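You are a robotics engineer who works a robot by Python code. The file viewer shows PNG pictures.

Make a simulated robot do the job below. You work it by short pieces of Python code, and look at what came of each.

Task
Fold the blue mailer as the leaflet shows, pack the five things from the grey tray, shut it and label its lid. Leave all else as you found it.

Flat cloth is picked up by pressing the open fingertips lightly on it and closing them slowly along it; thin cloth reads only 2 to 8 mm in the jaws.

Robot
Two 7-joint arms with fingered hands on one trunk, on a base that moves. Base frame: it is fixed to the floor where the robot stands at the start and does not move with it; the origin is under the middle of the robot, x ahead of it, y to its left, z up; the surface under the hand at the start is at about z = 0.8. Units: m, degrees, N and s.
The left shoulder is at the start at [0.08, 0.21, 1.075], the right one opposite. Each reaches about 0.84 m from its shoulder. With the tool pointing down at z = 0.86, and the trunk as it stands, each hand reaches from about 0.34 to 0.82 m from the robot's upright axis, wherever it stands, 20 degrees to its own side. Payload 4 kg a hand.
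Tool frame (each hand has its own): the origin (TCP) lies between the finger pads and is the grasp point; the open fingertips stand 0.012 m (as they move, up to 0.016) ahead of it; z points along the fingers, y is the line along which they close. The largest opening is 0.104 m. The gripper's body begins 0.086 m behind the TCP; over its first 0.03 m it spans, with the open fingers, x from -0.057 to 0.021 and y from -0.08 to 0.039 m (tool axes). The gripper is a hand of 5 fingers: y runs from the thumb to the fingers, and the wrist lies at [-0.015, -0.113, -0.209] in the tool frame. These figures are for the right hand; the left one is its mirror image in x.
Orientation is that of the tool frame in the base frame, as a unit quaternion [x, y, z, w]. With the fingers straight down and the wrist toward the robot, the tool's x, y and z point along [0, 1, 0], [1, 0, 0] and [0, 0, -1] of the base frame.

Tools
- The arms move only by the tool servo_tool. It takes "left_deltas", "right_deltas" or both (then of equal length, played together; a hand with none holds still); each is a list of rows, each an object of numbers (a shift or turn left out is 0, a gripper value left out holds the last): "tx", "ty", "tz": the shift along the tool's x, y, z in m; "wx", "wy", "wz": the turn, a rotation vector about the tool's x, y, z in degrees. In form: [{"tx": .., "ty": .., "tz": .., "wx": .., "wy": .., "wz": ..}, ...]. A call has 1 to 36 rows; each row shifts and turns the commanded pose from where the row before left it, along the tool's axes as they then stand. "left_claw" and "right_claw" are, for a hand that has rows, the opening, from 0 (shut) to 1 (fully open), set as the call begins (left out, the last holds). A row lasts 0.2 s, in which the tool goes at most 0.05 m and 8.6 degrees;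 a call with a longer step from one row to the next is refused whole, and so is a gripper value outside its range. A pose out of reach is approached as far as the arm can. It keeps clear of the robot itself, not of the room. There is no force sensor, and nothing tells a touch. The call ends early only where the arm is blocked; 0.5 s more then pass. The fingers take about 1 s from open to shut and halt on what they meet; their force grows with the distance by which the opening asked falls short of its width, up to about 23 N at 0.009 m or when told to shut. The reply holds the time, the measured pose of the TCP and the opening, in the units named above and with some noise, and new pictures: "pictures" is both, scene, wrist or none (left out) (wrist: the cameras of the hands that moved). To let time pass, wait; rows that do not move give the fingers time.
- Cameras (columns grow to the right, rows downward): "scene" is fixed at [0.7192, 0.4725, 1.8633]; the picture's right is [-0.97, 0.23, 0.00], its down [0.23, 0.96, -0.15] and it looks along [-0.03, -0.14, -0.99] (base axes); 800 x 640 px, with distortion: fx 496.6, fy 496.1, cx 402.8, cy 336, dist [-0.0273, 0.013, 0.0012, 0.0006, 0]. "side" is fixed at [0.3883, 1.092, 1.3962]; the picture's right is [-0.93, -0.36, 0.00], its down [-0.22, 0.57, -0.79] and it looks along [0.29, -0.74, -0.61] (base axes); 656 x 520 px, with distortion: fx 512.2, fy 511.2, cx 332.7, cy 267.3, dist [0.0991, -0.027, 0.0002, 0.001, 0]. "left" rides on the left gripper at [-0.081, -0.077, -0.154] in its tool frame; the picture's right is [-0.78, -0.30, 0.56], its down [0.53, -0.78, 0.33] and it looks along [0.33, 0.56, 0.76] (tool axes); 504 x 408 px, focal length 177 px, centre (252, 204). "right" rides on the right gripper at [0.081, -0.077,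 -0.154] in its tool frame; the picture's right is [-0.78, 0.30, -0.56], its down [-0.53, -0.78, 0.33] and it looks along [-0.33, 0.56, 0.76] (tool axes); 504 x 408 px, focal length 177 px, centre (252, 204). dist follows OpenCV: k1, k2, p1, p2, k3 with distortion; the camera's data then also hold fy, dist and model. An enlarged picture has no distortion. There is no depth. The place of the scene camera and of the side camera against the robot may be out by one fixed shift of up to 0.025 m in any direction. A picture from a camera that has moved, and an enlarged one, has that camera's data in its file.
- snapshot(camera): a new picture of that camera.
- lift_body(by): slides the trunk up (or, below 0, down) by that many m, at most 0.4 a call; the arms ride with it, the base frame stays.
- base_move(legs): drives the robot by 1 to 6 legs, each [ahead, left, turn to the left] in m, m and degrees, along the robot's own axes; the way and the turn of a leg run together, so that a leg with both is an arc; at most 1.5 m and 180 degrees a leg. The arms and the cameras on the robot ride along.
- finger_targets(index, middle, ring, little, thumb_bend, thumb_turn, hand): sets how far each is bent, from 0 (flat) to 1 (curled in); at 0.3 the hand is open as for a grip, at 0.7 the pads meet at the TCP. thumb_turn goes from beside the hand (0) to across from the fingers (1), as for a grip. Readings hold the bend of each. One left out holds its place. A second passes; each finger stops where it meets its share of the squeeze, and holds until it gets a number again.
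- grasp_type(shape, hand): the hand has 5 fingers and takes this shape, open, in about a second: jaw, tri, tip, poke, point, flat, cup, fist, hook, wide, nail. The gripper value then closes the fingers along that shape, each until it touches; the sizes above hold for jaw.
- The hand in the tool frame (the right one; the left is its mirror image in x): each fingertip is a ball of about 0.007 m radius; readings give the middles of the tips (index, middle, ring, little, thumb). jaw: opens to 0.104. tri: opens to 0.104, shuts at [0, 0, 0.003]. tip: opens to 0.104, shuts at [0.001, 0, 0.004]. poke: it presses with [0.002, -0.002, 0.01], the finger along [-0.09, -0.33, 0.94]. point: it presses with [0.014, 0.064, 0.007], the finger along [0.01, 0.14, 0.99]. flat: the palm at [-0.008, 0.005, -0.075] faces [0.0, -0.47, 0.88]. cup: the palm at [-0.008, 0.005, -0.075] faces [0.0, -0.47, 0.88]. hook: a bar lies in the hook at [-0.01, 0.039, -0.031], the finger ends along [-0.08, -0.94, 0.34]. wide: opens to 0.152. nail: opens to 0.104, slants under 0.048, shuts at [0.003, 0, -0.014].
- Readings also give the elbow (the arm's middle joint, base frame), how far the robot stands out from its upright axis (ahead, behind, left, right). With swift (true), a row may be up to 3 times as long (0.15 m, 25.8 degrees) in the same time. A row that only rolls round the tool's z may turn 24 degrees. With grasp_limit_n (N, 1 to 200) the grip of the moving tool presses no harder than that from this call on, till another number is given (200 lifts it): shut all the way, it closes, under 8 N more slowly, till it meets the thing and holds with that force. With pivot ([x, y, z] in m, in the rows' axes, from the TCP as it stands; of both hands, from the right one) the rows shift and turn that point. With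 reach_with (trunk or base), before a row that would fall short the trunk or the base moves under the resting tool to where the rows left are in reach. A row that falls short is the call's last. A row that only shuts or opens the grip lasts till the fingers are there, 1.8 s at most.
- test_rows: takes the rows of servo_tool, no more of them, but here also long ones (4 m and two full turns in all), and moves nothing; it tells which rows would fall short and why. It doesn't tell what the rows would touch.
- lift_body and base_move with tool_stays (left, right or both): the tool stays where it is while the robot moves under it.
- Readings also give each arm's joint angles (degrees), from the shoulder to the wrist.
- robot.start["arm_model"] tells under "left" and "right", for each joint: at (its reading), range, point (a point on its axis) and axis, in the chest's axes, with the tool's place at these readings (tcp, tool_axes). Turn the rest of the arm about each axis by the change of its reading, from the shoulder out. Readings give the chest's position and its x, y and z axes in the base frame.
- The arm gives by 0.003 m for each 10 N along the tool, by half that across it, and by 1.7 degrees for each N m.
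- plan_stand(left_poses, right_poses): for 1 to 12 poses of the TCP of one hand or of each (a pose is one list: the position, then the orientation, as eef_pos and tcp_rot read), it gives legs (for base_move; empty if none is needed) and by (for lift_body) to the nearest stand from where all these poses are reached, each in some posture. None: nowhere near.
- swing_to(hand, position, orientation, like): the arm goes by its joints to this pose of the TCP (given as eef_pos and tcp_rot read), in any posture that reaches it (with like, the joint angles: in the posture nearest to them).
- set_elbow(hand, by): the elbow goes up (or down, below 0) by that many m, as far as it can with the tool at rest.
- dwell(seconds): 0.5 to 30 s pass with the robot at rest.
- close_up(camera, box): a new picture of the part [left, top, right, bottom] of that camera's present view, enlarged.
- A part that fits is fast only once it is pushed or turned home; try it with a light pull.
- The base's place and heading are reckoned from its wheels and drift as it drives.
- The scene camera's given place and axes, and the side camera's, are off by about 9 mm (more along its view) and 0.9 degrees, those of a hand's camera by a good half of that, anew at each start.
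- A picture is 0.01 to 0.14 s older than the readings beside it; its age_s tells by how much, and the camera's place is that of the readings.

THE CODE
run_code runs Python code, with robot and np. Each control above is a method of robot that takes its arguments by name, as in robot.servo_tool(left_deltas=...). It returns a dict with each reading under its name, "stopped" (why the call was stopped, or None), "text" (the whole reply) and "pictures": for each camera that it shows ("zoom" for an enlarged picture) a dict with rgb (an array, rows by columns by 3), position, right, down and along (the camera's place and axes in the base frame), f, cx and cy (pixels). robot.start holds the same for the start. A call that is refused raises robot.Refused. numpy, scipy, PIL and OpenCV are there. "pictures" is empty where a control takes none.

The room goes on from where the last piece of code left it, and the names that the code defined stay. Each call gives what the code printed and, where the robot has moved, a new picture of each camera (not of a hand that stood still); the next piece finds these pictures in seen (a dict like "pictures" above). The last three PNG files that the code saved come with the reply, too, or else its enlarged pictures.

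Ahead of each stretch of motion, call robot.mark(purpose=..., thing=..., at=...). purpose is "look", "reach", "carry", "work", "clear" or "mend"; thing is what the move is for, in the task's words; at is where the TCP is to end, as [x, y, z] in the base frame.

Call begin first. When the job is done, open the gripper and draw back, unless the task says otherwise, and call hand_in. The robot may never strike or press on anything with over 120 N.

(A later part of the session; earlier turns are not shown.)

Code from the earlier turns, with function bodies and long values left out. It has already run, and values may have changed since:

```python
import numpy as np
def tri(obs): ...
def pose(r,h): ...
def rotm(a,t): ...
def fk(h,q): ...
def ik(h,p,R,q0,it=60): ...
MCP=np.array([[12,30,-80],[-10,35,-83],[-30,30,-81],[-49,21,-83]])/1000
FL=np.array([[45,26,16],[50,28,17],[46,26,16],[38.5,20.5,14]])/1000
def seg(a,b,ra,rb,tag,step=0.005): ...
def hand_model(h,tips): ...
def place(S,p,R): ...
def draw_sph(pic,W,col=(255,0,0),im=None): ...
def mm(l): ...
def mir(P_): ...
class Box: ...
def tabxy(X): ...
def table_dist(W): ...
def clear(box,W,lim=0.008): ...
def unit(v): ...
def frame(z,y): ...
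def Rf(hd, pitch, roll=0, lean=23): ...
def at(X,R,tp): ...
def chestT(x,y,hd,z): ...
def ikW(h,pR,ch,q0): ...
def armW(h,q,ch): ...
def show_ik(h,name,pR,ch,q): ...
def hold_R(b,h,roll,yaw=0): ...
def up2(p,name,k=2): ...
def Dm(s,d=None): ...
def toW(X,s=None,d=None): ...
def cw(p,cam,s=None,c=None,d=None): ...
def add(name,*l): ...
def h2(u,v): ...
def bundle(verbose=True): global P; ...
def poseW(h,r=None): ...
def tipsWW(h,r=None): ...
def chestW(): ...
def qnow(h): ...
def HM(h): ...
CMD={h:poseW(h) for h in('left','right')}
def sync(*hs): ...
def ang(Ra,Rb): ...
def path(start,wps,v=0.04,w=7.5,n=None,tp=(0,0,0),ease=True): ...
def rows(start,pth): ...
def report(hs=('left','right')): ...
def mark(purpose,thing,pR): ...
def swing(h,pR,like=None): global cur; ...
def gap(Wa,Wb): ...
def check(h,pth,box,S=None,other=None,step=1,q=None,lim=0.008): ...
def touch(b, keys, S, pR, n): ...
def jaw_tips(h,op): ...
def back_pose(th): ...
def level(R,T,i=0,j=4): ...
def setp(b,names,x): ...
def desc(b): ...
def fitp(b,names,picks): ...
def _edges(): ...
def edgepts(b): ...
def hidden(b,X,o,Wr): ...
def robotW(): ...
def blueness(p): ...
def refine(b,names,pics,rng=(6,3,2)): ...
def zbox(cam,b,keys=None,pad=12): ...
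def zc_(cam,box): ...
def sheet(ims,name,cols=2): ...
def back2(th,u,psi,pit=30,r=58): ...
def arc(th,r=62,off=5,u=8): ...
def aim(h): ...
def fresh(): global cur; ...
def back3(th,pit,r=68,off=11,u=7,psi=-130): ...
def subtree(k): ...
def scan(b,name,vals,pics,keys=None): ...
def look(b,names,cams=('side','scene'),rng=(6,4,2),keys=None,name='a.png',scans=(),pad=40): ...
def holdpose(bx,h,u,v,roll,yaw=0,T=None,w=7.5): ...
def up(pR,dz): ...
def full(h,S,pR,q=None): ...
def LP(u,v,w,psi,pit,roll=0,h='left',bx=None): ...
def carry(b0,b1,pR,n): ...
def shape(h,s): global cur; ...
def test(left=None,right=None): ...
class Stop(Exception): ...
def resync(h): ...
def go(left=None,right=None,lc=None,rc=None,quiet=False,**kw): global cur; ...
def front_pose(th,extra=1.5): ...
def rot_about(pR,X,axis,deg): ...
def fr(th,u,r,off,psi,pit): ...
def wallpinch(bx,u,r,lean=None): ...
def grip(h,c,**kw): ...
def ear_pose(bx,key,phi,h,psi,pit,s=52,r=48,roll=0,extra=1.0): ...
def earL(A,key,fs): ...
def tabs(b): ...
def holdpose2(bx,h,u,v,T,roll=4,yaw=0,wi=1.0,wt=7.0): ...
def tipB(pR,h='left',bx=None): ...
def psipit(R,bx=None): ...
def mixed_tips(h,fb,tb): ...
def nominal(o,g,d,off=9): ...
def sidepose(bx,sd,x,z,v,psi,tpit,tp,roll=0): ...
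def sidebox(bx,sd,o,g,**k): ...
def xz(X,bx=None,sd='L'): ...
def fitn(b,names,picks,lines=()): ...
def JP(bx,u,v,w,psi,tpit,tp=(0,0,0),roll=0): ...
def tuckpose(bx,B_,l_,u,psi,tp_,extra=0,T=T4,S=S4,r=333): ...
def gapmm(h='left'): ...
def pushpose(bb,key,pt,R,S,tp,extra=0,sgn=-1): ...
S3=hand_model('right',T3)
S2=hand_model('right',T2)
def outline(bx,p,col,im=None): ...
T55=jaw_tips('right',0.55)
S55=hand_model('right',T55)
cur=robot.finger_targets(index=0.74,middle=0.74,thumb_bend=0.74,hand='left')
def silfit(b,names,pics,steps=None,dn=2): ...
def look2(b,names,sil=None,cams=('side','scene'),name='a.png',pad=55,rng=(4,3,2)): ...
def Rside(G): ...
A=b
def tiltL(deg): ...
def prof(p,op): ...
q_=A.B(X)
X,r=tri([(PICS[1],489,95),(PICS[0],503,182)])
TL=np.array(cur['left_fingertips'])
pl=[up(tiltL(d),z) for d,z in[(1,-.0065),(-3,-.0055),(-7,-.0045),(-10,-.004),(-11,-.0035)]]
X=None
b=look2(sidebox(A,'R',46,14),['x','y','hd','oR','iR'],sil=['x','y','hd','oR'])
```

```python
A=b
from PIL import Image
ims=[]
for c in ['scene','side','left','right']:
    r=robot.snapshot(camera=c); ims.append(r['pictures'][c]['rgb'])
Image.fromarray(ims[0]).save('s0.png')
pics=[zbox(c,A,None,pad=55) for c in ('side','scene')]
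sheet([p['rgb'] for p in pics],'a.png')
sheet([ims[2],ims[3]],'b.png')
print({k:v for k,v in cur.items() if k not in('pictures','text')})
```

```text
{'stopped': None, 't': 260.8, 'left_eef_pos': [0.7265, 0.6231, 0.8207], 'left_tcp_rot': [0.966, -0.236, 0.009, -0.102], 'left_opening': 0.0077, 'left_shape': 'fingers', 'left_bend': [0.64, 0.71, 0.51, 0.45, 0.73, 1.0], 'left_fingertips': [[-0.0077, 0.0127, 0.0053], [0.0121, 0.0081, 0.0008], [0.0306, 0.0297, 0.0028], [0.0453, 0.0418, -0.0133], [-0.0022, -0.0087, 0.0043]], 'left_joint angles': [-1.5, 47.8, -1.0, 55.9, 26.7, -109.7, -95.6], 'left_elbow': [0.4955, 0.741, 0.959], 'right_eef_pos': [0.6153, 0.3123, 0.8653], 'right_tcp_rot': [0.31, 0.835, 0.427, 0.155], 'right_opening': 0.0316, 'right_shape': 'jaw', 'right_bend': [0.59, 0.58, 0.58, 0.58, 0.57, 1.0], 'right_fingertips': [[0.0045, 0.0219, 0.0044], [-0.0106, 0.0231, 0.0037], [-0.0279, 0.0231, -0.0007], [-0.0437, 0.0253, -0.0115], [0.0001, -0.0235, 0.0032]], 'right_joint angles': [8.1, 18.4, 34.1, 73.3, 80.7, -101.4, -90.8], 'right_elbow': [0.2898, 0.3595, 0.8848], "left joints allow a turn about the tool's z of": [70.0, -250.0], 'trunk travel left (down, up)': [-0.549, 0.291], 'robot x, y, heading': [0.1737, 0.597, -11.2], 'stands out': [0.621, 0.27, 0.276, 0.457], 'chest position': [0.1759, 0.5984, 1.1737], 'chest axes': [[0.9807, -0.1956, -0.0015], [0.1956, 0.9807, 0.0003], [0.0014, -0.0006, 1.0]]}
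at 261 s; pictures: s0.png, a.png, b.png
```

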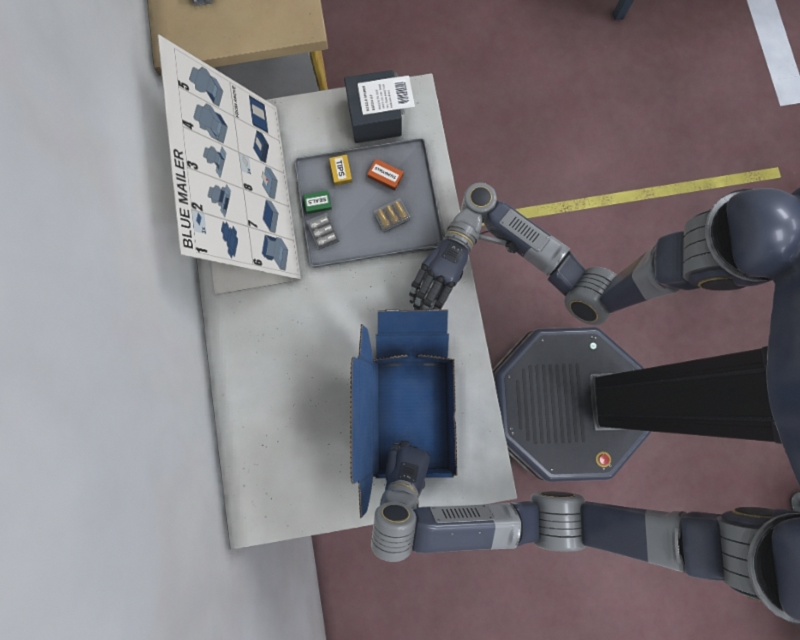

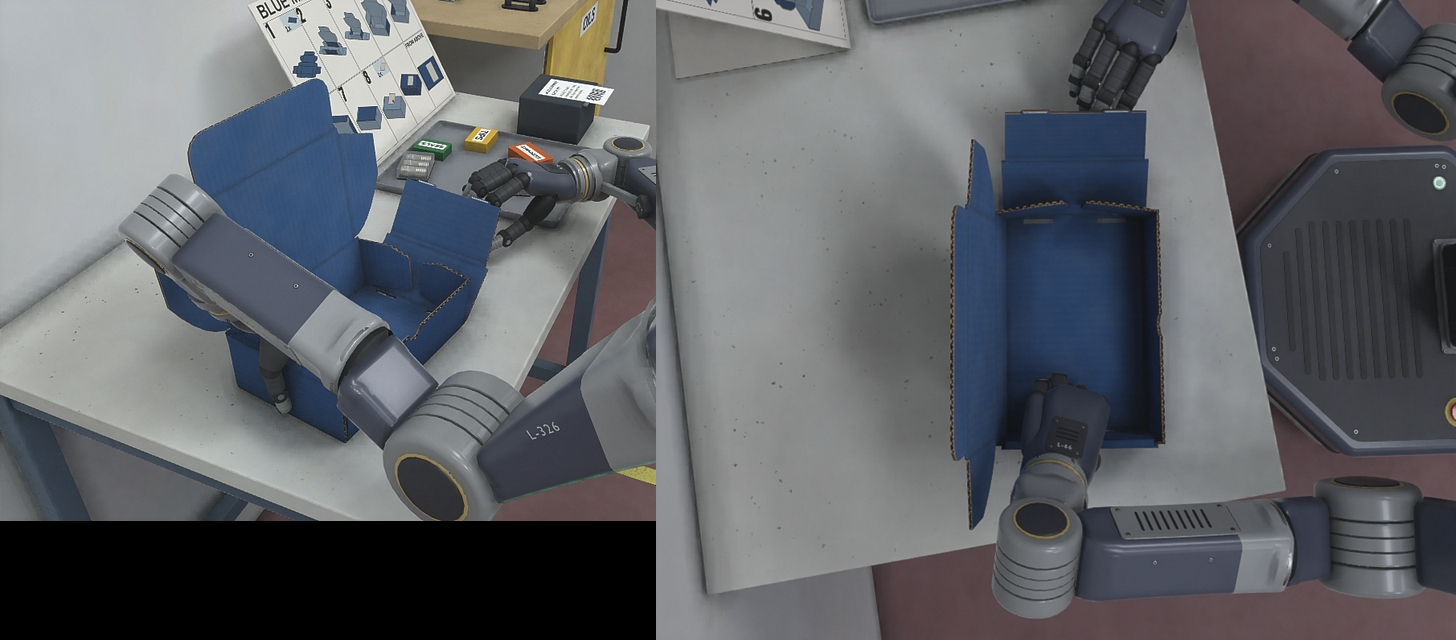

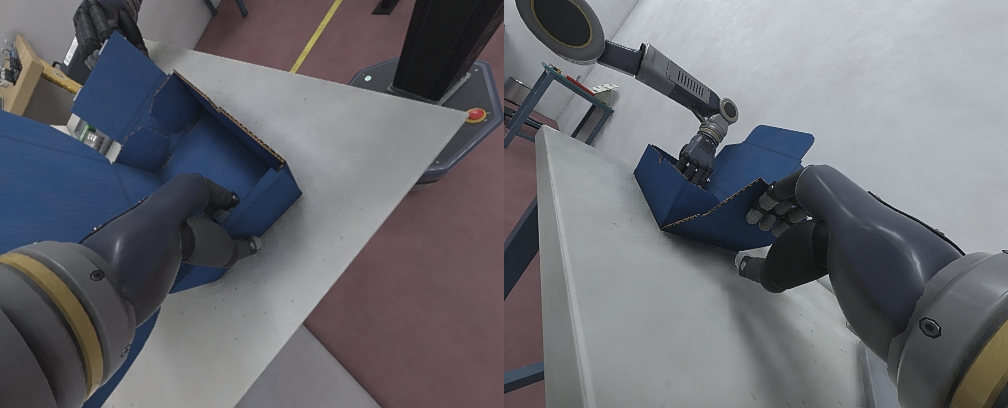

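```python
WP1=[(62,100,-30,66,40),(35,120,-24,74,42),(-18,126,-18,80,45),(-34,116,-14,83,48),(-38,102,-12,85,52),(-35,89,-10,87,55),(-30,79,-10,88,57)]
P1=[sidepose(A,'R',*w,T55[0]) for w in WP1]
pth=path(CMD['right'],P1,v=0.018,tp=T55[0])
print(len(pth))
for w,p in zip(WP1,P1):
    tips=[xz(p[0]+p[1]@t,A,'R') for t in T55]
    print(w,'idx',tips[0],'mid',tips[1],'ring',tips[2],'lit',tips[3],'thumb',tips[4])
check('right',pth,A.w(oR=90,sR=90,iR=90),S=S55,step=2,lim=0.012)
print(xz(tipsWW('right')[0],A,'R'), xz(tipsWW('right')[4],A,'R'))
```

```text
10
(62, 100, -30, 66, 40) idx [ 62. 100. -30.] mid [ 68.5  99.6 -14.3] ring [ 77.5 103.   -0.2] lit [ 95.1 112.6   8.4] thumb [107.5  45.3 -43.7]
(35, 120, -24, 74, 42) idx [ 35. 120. -24.] mid [ 39.3 119.6  -7.5] ring [ 46.1 123.1   7.7] lit [ 62.  133.1  18.8] thumb [ 83.8  67.  -31.8]
(-18, 126, -18, 80, 45) idx [-18. 126. -18.] mid [-15.4 125.6  -1.2] ring [-10.5 129.1  14.7] lit [  3.7 139.8  27.5] thumb [ 34.   75.7 -21.1]
(-34, 116, -14, 83, 48) idx [-34. 116. -14.] mid [-32.3 115.6   2.9] ring [-28.4 119.2  19.1] lit [-15.4 130.5  32.6] thumb [ 20.7  68.4 -14.7]
(-38, 102, -12, 85, 52) idx [-38. 102. -12.] mid [-36.9 101.6   5. ] ring [-33.7 105.3  21.3] lit [-22.1 117.4  35.3] thumb [ 19.8  58.3 -11. ]
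(-35, 89, -10, 87, 55) idx [-35.  89. -10.] mid [-34.4  88.5   7. ] ring [-32.1  92.4  23.4] lit [-21.6 105.   37.9] thumb [24.9 48.4 -7.1]
(-30, 79, -10, 88, 57) idx [-30.  79. -10.] mid [-29.7  78.5   7. ] ring [-27.8  82.4  23.5] lit [-18.   95.3  38.2] thumb [31.3 40.5 -6.1]
0 [   9   20   31   74   79 -102  -89]   
2 [  11   27   23   72   77 -105  -84]   
4 [  10   29   16   71   77 -103  -82]   
6 [   9   32   10   68   76 -101  -82]  thumb-eFR:6.6 
8 [  11   37    2   61   71 -101  -85]  thumb-eFR:3.7 
9 [  13   37   -1   60   71 -101  -86]  thumb-eFR:8.8 
[ 81.4  79.2 -37.1] [107.8  43.1 -46.4]
at 261 s; pictures: none, as the robot has not moved
```

```python
mark('work','right side wall of the blue mailer',P1[-1])
pth=path(CMD['right'],P1,v=0.014,tp=T55[0])
go(right=pth,rc=0.55)
print(xz(tipsWW('right')[0],A,'R'), xz(tipsWW('right')[4],A,'R'))
b=look2(A.w(oR=90,sR=45,iR=45,eFR=90,eBR=90),['x','y','hd','oR','sR','iR','F','B'])
ims=[cw(robot.snapshot(camera=c)['pictures'][c],c) for c in ('left','right')]
sheet([b.draw(p) for p in ims],'b.png')
sheet(PICS,'c.png')
```

```text
right tcp [0.6636 0.3909 0.8676] off mm [-0.3  0.2  0.5] deg 0.3 open 0.0577 q [   4   38   16   61   61 -106  -88] elbow [0.37 0.34 0.93]
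[-28.7  82.8 -11. ] [33.5 43.4 -6.7]
x 0.6942 y 0.5065 hd -12.39 F=86.1 B=85.3 eFR=90.0 eBR=90.0 oR=83.7 sR=59.4 iR=35.3 eFL=91.0 eBL=90.0 oL=89.4 sL=70.0 iL=110.0 | n [369, 479] unsure: ['sR', 'iR']
at 264 s; pictures: scene, right, side, a.png, b.png, c.png
```

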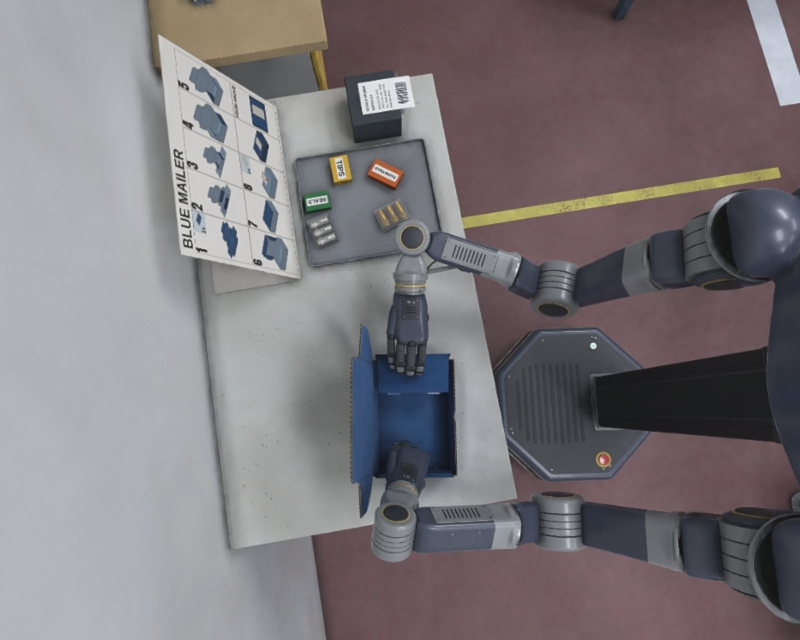

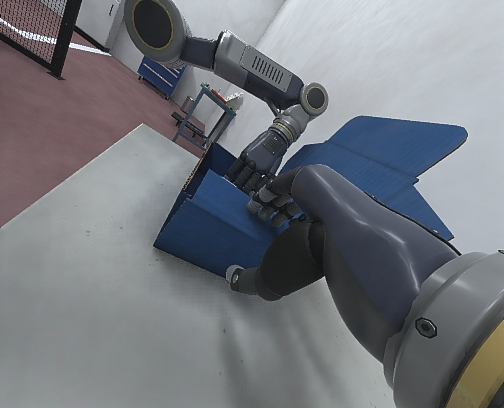

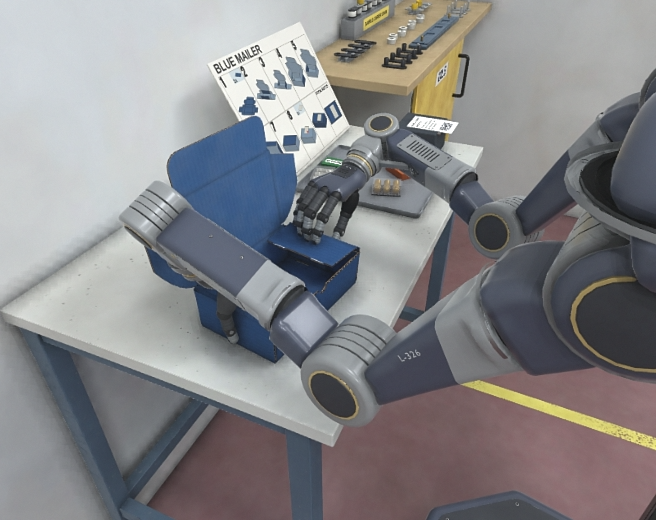

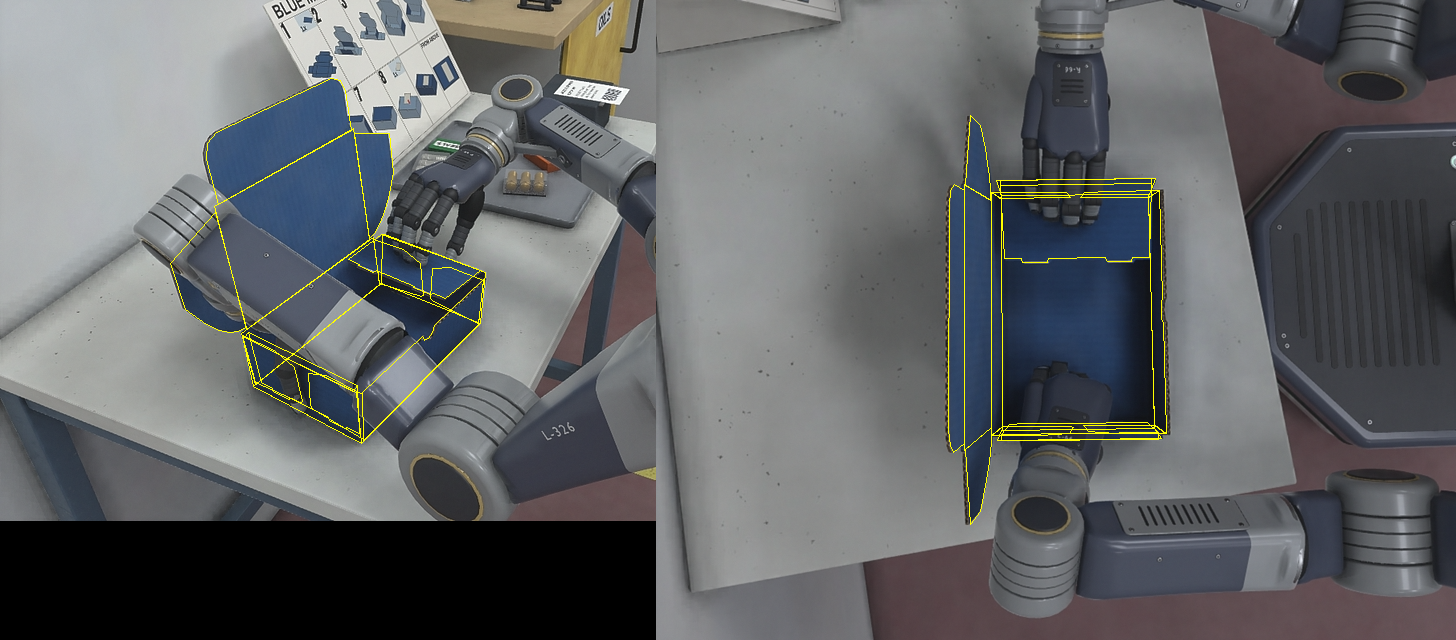

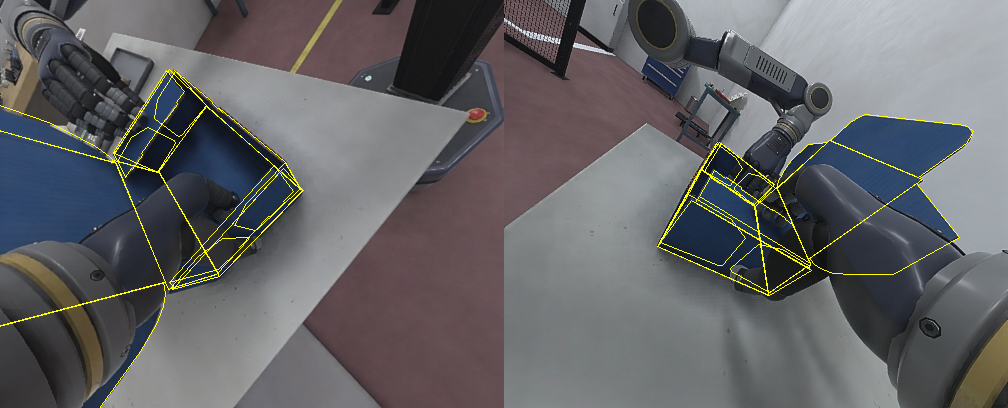

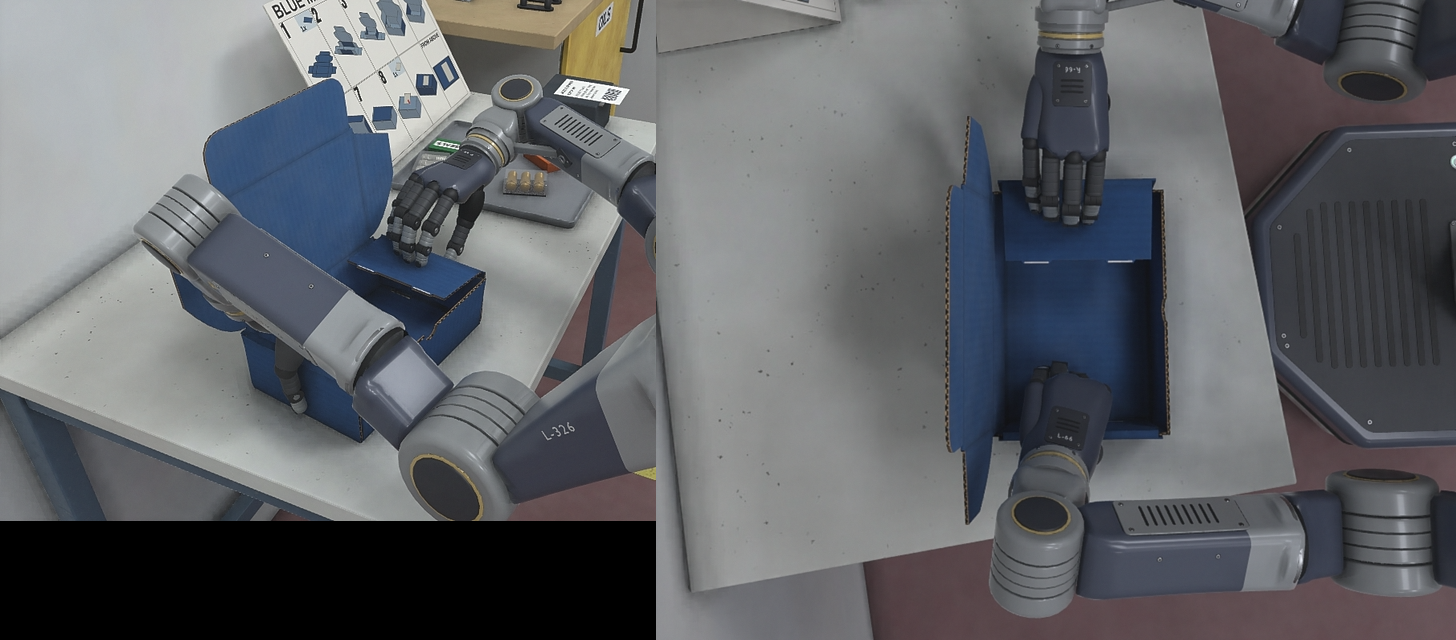

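```python
A=b
p1=zc_('left',[100,55,230,185]);p2=zc_('right',[140,130,300,290])
def bright(p,g=0.55):
    q=dict(p);q['rgb']=(255*(p['rgb']/255.)**g).astype(np.uint8);return q
sheet([bright(p1),A.draw(bright(p1)),bright(p2),A.draw(bright(p2))],'a.png')
```

```text
at 264 s; pictures: a.png
```

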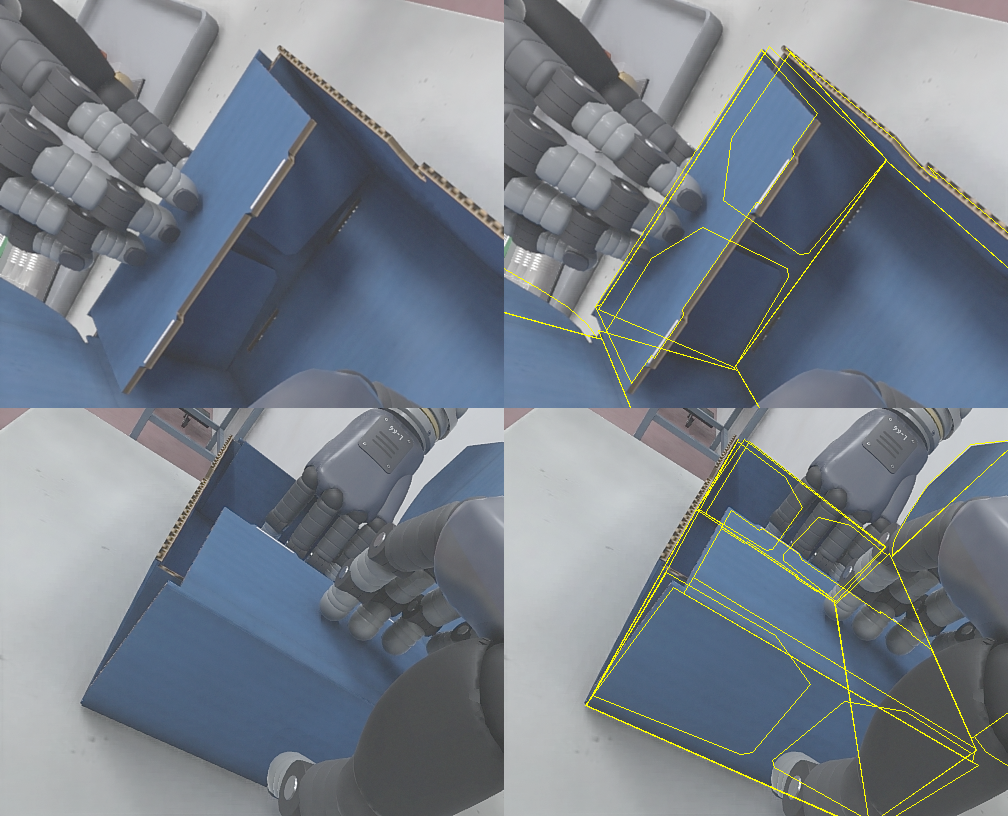

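```python
T35=jaw_tips('right',.35);S35=hand_model('right',T35)
WPa=[(-49,79,-10,89,57),(-53,67,-10,90,59),(-54,53,-10,90,65),(-53,38,-10,90,76)]
WPb=[(-42,22,-10,90,88),(-36,12,-10,90,98)]
Pa=[sidepose(A,'R',*w,T55[0]) for w in WPa];Pb=[sidepose(A,'R',*w,T35[0]) for w in WPb]
for P,T in ((Pa,T55),(Pb,T35)):
  for p in P:
    tips=[xz(p[0]+p[1]@t,A,'R') for t in T]
    print('tcp',xz(p[0],A,'R'),'idx',tips[0],'mid',tips[1],'ring',tips[2],'lit',tips[3],'thumb',tips[4])
q=check('right',Pa,[A.w(oR=90,sR=80,iR=10+t) for t in (0,15,30,45)],S=S55,lim=0.008,other=robotW('left') if False else None)
q=check('right',Pb,[A.w(oR=90,sR=80,iR=10+t) for t in (63,71)],S=S35,lim=0.008,q=q)
```

```text
tcp [-15.   65.8  -4.6] idx [-49.  79. -10.] mid [-49.   78.5   7. ] ring [-47.4  82.4  23.5] lit [-37.9  95.3  38.4] thumb [12.2 40.5 -5.1]
tcp [-18.7  55.   -4. ] idx [-53.  67. -10.] mid [-53.3  66.5   7. ] ring [-52.1  70.5  23.5] lit [-43.3  83.7  38.6] thumb [ 9.4 30.7 -4. ]
tcp [-18.6  44.7  -4. ] idx [-54.  53. -10.] mid [-54.2  52.5   7. ] ring [-53.4  56.5  23.5] lit [-46.1  70.6  38.6] thumb [11.9 23.4 -4. ]
tcp [-16.7  36.6  -4. ] idx [-53.  38. -10.] mid [-53.1  37.5   7. ] ring [-53.1  41.6  23.5] lit [-48.6  56.8  38.5] thumb [17.3 21.5 -4. ]
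tcp [-16.6  28.4  -4. ] idx [-42.  22. -10.] mid [-42.   21.7   7. ] ring [-42.9  25.7  23.4] lit [-42.6  40.1  38.4] thumb [ 9.4 21.2 -4. ]
tcp [-12.1  22.7  -4. ] idx [-36.  12. -10.] mid [-36.   11.7   7. ] ring [-37.5  15.5  23.3] lit [-39.8  29.7  38.4] thumb [14.8 20.1 -4. ]
0 [   3   38   14   60   63 -104  -88]  middle-iR:-2.8 itip-iR:-2.3 ring-iR:1.1 thumb-oR:2.7 thumb-eFR:6.3 
1 [   4   38   11   59   62 -103  -89]  middle-iR:-2.5 itip-iR:-2.1 thumb-oR:-0.1 ring-iR:1.0 thumb-eFR:3.7 thumb-eBR:7.7 index-iR:7.9 
2 [   4   38    6   60   59 -101  -87]  middle-iR:-2.2 itip-iR:-1.9 ring-iR:0.9 thumb-oR:2.4 index-iR:5.9 thumb-eFR:6.0 
3 [   4   39    0   64   52 -100  -82]  middle-iR:-0.5 itip-iR:-0.2 ring-iR:2.4 index-iR:6.6 thumb-oR:7.8 
0 [   3   40   -6   66   44 -100  -76]  thumb-oR:-0.4 middle-iR:-0.1 itip-iR:0.0 thumb-sR:0.5 ring-iR:2.5 thumb-eFR:3.2 thumb-iR:5.9 
1 [   2   42  -12   67   37 -100  -72]  thumb-oR:-4.5 thumb-sR:-4.2 middle-iR:-0.6 itip-iR:-0.5 thumb-iR:1.0 ring-iR:2.1 thumb-eFR:2.7 
at 264 s; pictures: none, as the robot has not moved
```

```python
WPa=[(-49,79,-10,89,57),(-53,68,-10,90,59),(-54,54,-10,90,65),(-53,38,-10,90,77),(-46,22,-10,90,90),(-39.5,12.5,-10,90,98)]
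Pa=[sidepose(A,'R',*w,T55[0]) for w in WPa]
mark('work','right inner wall of the blue mailer',Pa[-1])
go(right=path(CMD['right'],Pa,v=0.009,w=5,tp=T55[0]))
print(xz(tipsWW('right')[0],A,'R'), xz(tipsWW('right')[4],A,'R'), xz(poseW('right')[0],A,'R'))
b=look2(A.w(oR=88,sR=75,iR=85),['x','y','hd','oR','sR','iR','F','B'])
p1=zc_('left',[100,55,230,185]);p2=zc_('right',[130,110,330,310])
sheet([bright(p1),b.draw(bright(p1)),bright(p2),b.draw(bright(p2))],'b.png')
```

```text
right tcp [0.6663 0.4006 0.8281] off mm [-0.2  1.4  2. ] deg 0.4 open 0.0565 q [  -3   41   -2   68   32 -104  -75] elbow [0.39 0.35 0.93]
[-41.1  18.3  -9.8] [30.8 28.9 -4.7] [-6.6 26.8 -4.5]
x 0.6944 y 0.5063 hd -12.40 F=87.2 B=86.2 eFR=90.0 eBR=90.0 oR=88.3 sR=49.8 iR=102.7 eFL=91.0 eBL=90.0 oL=89.4 sL=70.0 iL=110.0 | n [257, 453] unsure: ['sR', 'iR']
at 267 s; pictures: scene, right, side, a.png, b.png
```

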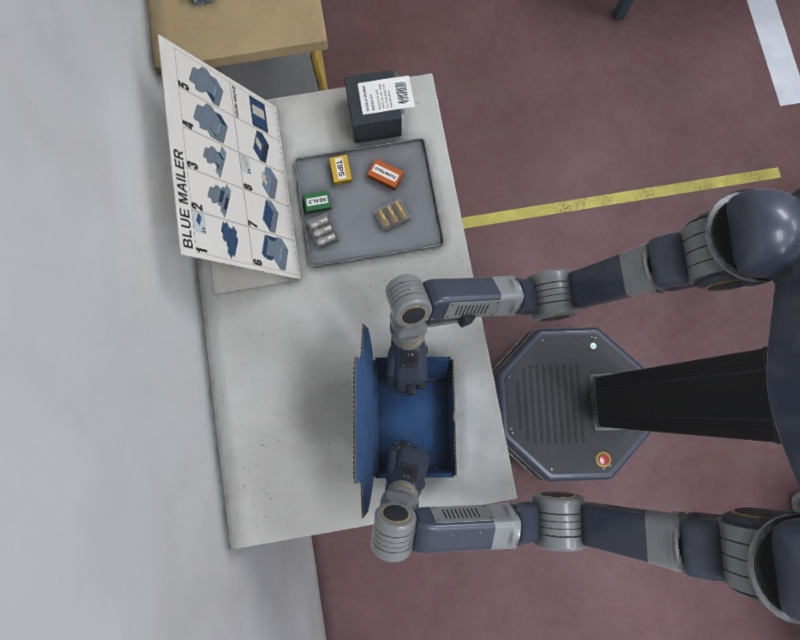

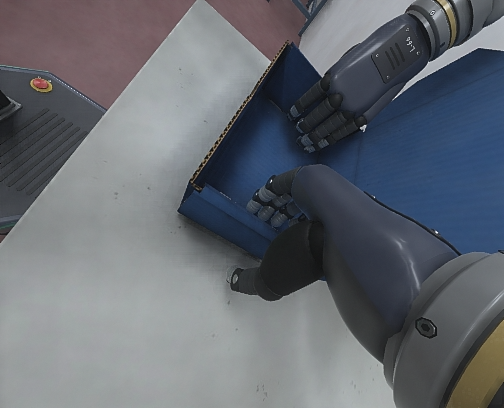

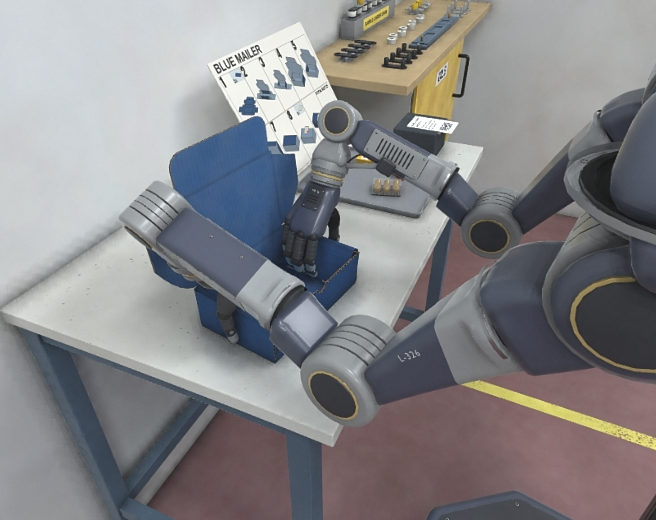

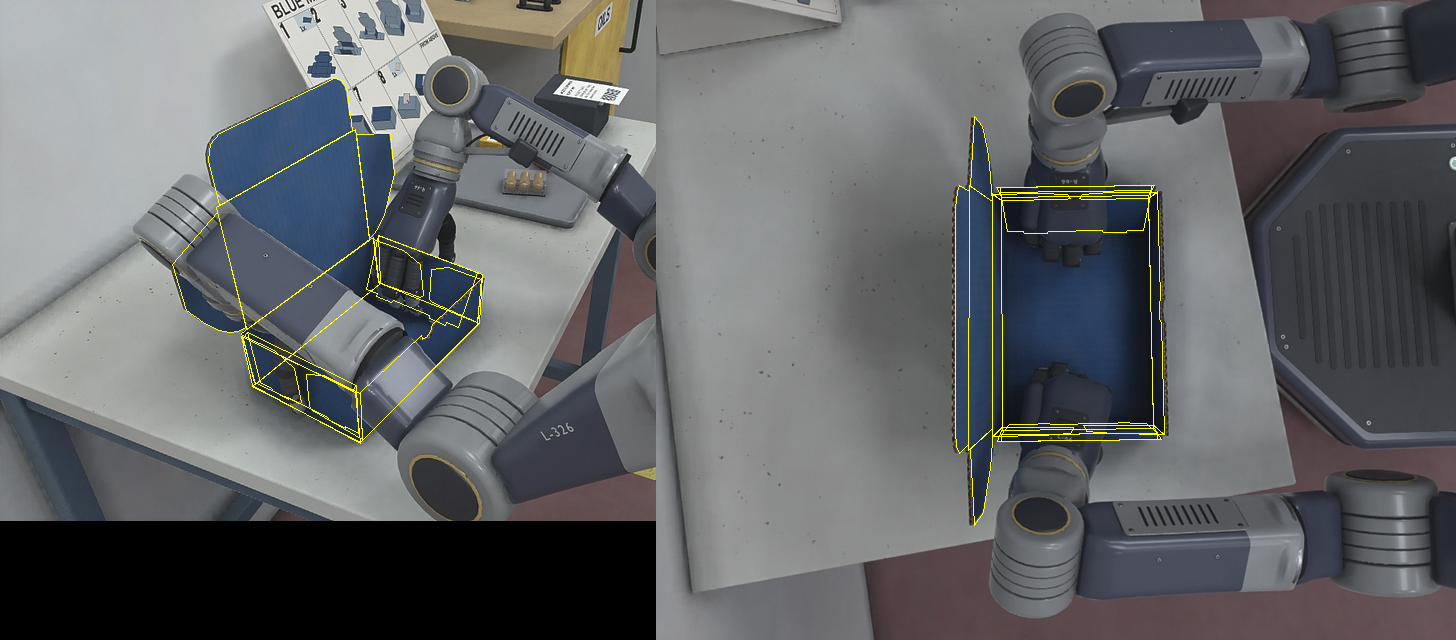

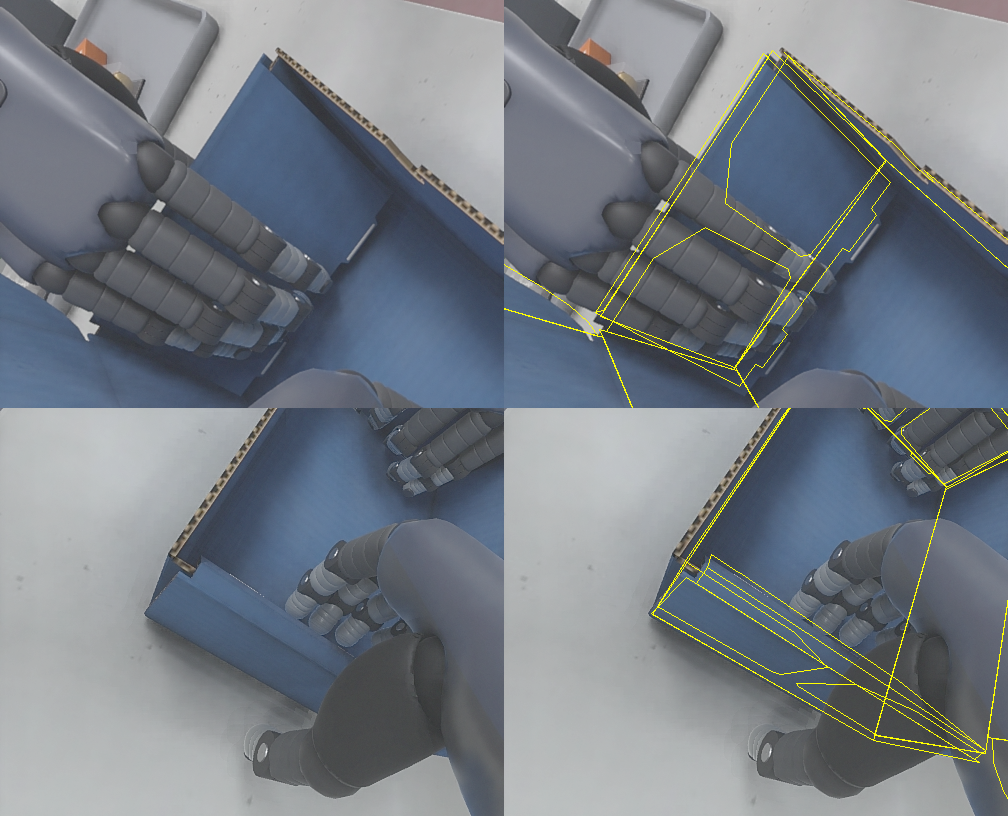

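```python
A=b
def tcpside(bx,sd,x,z,v,psi,tpit): return sidepose(bx,sd,x,z,v,psi,tpit,np.zeros(3))
p0=tcpside(A,'R',-4.5,16.5,-4,90,100)
PV=A.W(116+9,-4,16)
vax=A.W(0,1,0)-A.W(0,0,0);vax=unit(vax)
p1=rot_about(p0,PV,vax,10)
print([psipit(p[1]) for p in (p0,p1)],xz(p1[0],A,'R'))
check('right',[p0,p1],A.w(oR=90,sR=70,iR=110),S=S2)
```

```text
[(np.float64(90.0), np.float64(77.0)), (np.float64(90.0), np.float64(67.0))] [-3.9 18.8 -4. ]
0 [  -2   41   -5   66   31 -102  -75]  thumb-oR:-3.7 thumb-sR:-2.8 middle-base:-1.7 itip-base:-1.5 middle-table:1.3 itip-table:1.5 thumb-iR:2.0 
1 [   0   40   -1   66   39 -101  -79]  middle-base:3.6 itip-base:3.8 thumb-oR:5.0 itip-iR:6.5 middle-iR:6.5 middle-table:6.6 itip-table:6.8
at 267 s; pictures: none, as the robot has not moved
```

```python
p0=tcpside(A,'R',-4.0,17.5,-4,90,98)
PV=A.W(116+9,-4,16)
p1=rot_about(p0,PV,vax,11)
mark('work','right inner wall of the blue mailer (tabs into slots)',p1)
go(right=[p0],rc=0.44,quiet=True)
print(xz(tipsWW('right')[0],A,'R'), xz(tipsWW('right')[4],A,'R'), xz(poseW('right')[0],A,'R'))
go(right=[p0]+path(p0,[p1],n=4),rc=0.0)
print(xz(tipsWW('right')[0],A,'R'), xz(tipsWW('right')[4],A,'R'), xz(poseW('right')[0],A,'R'),gapmm('right'))
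p1_=zc_('left',[100,55,230,185]);p2=zc_('right',[130,110,330,310])
b=A.w(oR=90,sR=75,iR=105)
sheet([bright(p1_),b.draw(bright(p1_)),bright(p2),b.draw(bright(p2))],'b.png')
```

```text
[-36.8   9.9 -11.1] [27.7 20.4 -5.8] [-3.8 18.7 -5.4]
right tcp [0.6654 0.3981 0.8208] off mm [-0.9  1.1 -0.4] deg 0.1 open 0.0295 q [   0   39    2   66   40 -102  -81] elbow [0.38 0.34 0.93]
[-28.1  16.7 -11.6] [ 8.5 17.6 -6.6] [-4.1 19.5 -5.1] 36.0
at 274 s; pictures: scene, right, side, b.png
```

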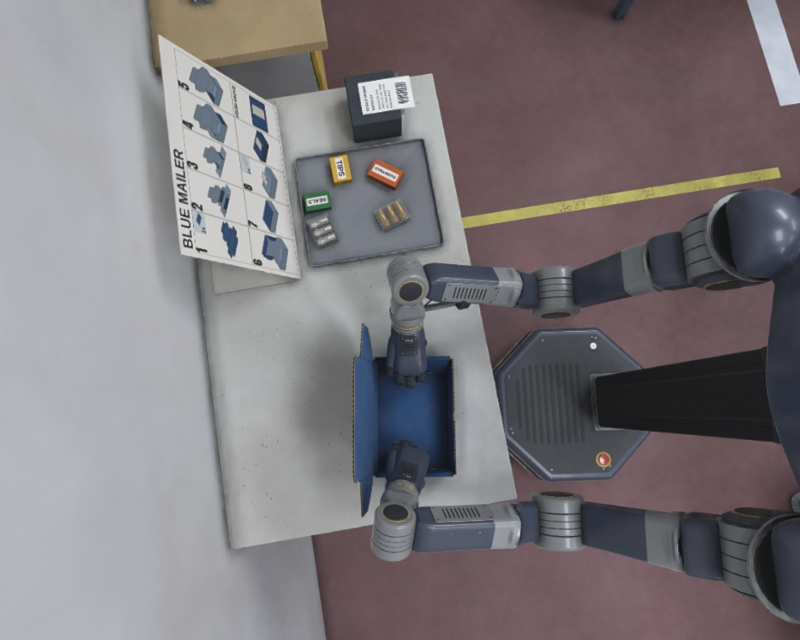

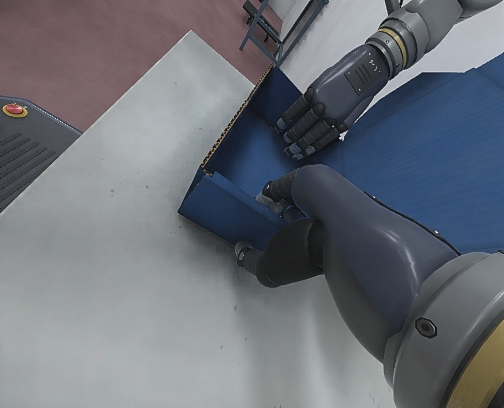

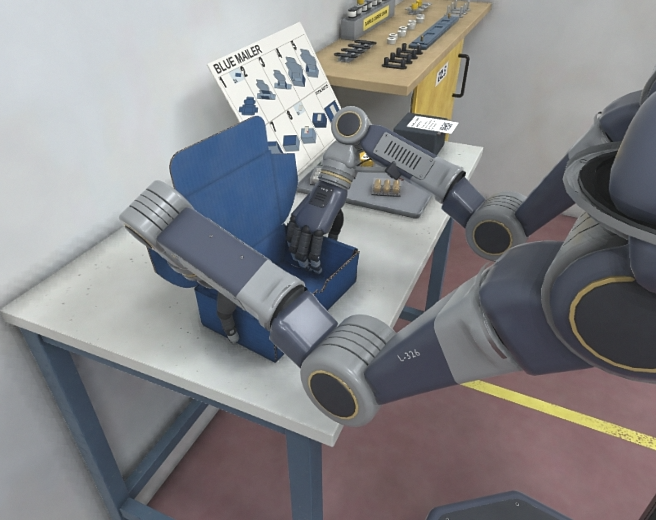

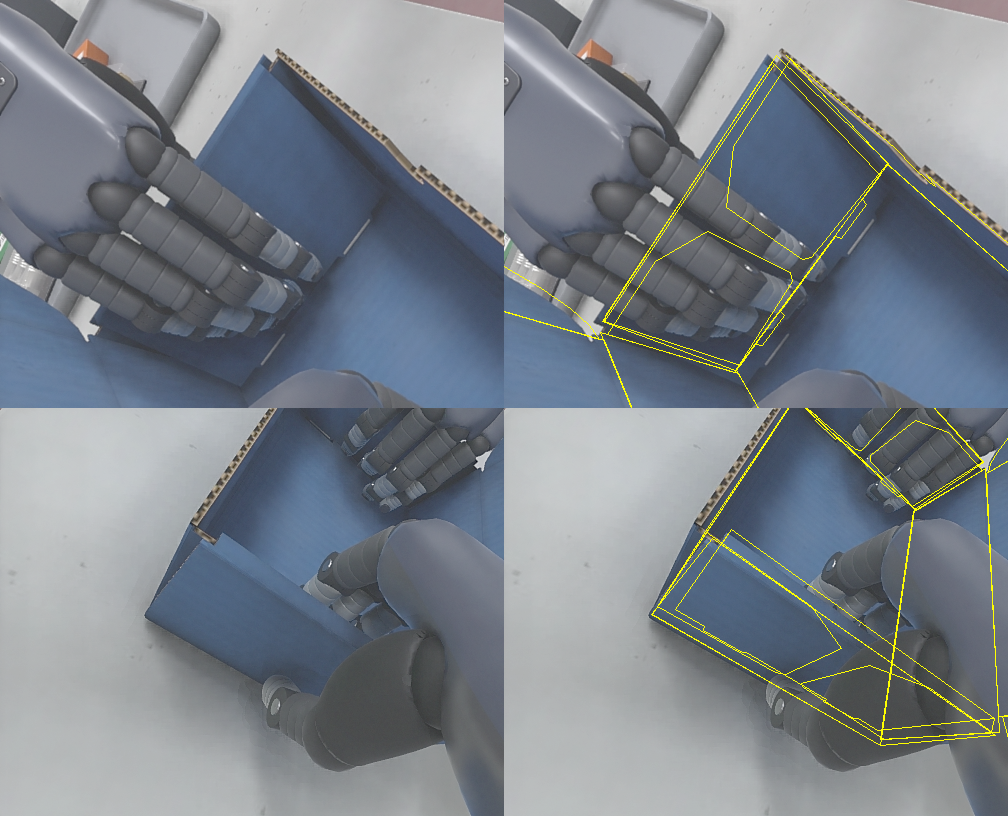

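```python
PV=tipsWW('right')[4]
p2=rot_about(CMD['right'],PV,vax,9)
mark('work','right inner wall of the blue mailer (tabs into slots)',p2)
go(right=path(CMD['right'],[p2],n=5))
print(xz(tipsWW('right')[0],A,'R'), xz(tipsWW('right')[4],A,'R'), xz(poseW('right')[0],A,'R'),gapmm('right'),cur['right_fingertips'],cur['t'])
p1_=zc_('left',[100,55,230,185]);p2_=zc_('right',[130,110,330,310])
b=A.w(oR=90,sR=75,iR=105)
sheet([bright(p1_),b.draw(bright(p1_)),bright(p2_),b.draw(bright(p2_))],'b.png')
```

```text
right tcp [0.6652 0.3947 0.823 ] off mm [-1.  -1.8 -0. ] deg 0.6 open 0.0158 q [   2   38    6   63   46 -102  -85] elbow [0.38 0.34 0.93]
[-12.7  21.5 -10.6] [ 6.4 20.3 -5.8] [-0.7 21.7 -4.6] 19.3 [[0.006, 0.0117, 0.0027], [-0.011, 0.0124, 0.0016], [-0.0271, 0.0157, -0.0007], [-0.0416, 0.0146, -0.0126], [0.0013, -0.0073, -0.0001]] 275.8
at 276 s; pictures: scene, right, side, b.png
```

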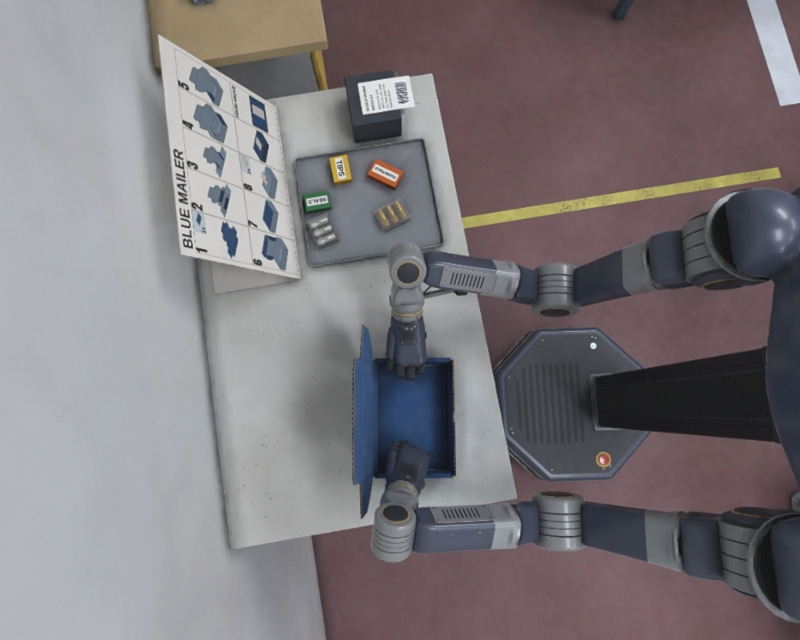

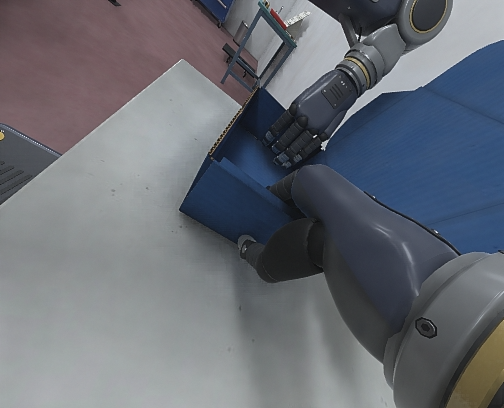

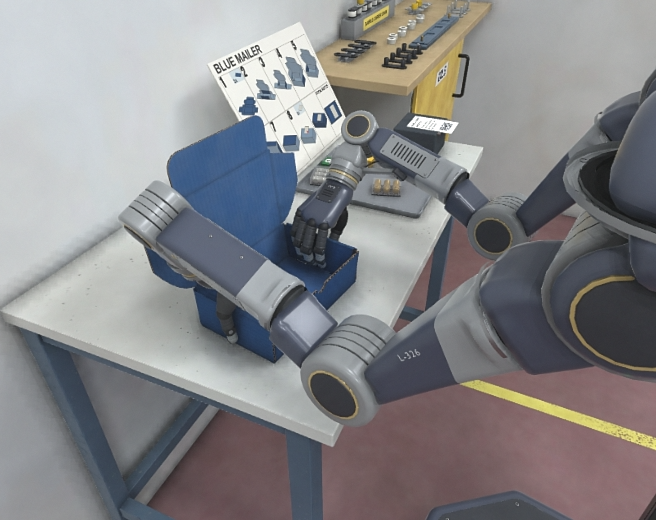

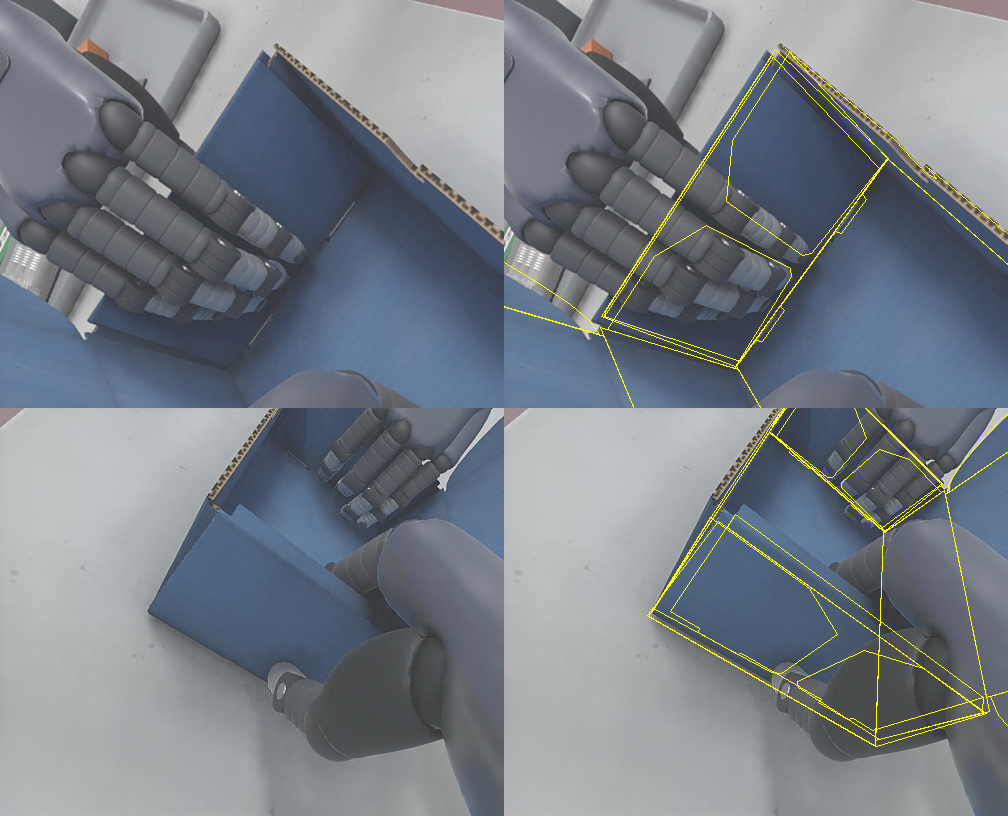

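```python
print(MCP*1000, FL)
A=A.w(oR=90,sR=70,iR=110,F=87,B=87)
NP=unit(np.array([0,-.47,.88]));AL=unit(np.array([0,.88,.47]))
for i in range(4): 
    d=MCP[i]-np.array([-.008,.005,-.075]);print(i,round(d@AL*1000,1),round(d@NP*1000,1))
def palmpose(bx,h,x,z,v,tpit,al=0.02):
    sd='R' if h=='right' else 'L';sg=1 if h=='right' else -1
    return sidepose(bx,sd,x,z,v,90*sg,tpit,np.array([-.008*sg,.005,-.075])+AL*al)
for h,sd,sg in(('right','R',1),('left','L',-1)):
    print(h,psipit(CMD[h][1]),xz(CMD[h][0],A,sd))
    hi=tcpside(A,sd,-3,95,-6,90*sg,68);pr=palmpose(A,h,-6,75,0,68);ov=up(pr,-.022)
    print(xz(pr[0],A,sd))
    Tf=np.array([[14,100,-22],[-11,106,-19],[-32,101,-22],[-52,85,-30],[42,5,-65]])/1000*[sg,1,1]
    check(h,[hi,pr,ov],A,S=hand_model(h,Tf),lim=0.015)
```

```text
[[ 12.  30. -80.]
 [-10.  35. -83.]
 [-30.  30. -81.]
 [-49.  21. -83.]] [[0.045  0.026  0.016 ]
 [0.05   0.028  0.017 ]
 [0.046  0.026  0.016 ]
 [0.0385 0.0205 0.014 ]]
0 19.7 -16.2
1 22.7 -21.2
2 19.2 -17.1
3 10.3 -14.6
right (np.float64(90.0), np.float64(55.0)) [-2.7 21.7 -4. ]
[-9.6  5.7 -8. ]
0 [   3   42    9   67   56 -108  -79]   
1 [  4  36   6  58  55 -99 -91]  thumb-oR:0.6 little-sR:2.7 thumb-sR:2.8 little-iR:3.7 thumb-eFR:4.1 index-sR:6.0 palm-sR:6.1 
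2 [  5  36   5  54  56 -97 -94]  palm-oR:-12.0 palm-sR:-11.4 index-iR:-10.0 ring-iR:-10.0 little-eBR:-9.9 little-oR:-9.5 palm-iR:-9.3 
left (np.float64(-118.3), np.float64(79.4)) [-1.  15.6 -0.8]
[-9.6  5.7 -8. ]
0 [   8   45   10   61   55 -113  -85]   
1 [   9   40    7   51   54 -104  -97]  thumb-oL:-0.1 thumb-sL:2.0 little-sL:2.9 little-iL:3.8 thumb-eFL:4.6 palm-sL:5.8 thumb-iL:6.0 
2 [  10   40    5   47   55 -101 -100]  palm-oL:-12.0 palm-sL:-11.7 palm-iL:-10.1 little-oL:-10.0 little-eBL:-9.9 ring-iL:-9.8 index-iL:-9.4
at 276 s; pictures: none, as the robot has not moved
```

```python
hiR=tcpside(A,'R',-3,92,-8,90,68);hiL=tcpside(A,'L',-3,92,-8,-105,68)
mR=tcpside(A,'R',-3,60,-6,90,74);mL=tcpside(A,'L',-3,60,-4,-110,84)
pR_=path(CMD['right'],[mR,hiR],n=7);pL_=path(CMD['left'],[mL,hiL],n=7)
check('right',pR_,A,S=S3,lim=0.004);check('left',pL_,A,S=hand_model('left',jaw_tips('left',.3)),lim=0.004)
print(test(pL_,pR_))
```

```text
0 [   2   39    5   64   48 -102  -84]  index-iR:3.1 little-iR:3.5 
1 [   3   39    4   65   50 -103  -83]   
2 [   4   39    3   66   52 -103  -81]   
3 [   5   40    1   66   54 -104  -80]   
4 [   7   40    1   67   58 -104  -79]   
5 [   8   40   -1   67   61 -105  -78]   
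6 [   9   41   -2   67   63 -104  -77]   
0 [   0   49   -2   55   29 -111  -96]  thumb-oL:2.2 thumb-sL:2.6 middle-base:2.8 itip-base:3.7 
1 [   2   50   -1   53   34 -113  -98]   
2 [   6   52   -6   51   44 -114  -98]   
3 [  10   53  -11   49   55 -114  -98]   
4 [  13   54  -13   47   62 -113  -96]   
5 [  15   54  -14   46   68 -113  -95]   
6 [  17   54  -15   45   72 -113  -94]   
every row is in reach
True
at 276 s; pictures: scene, side
```

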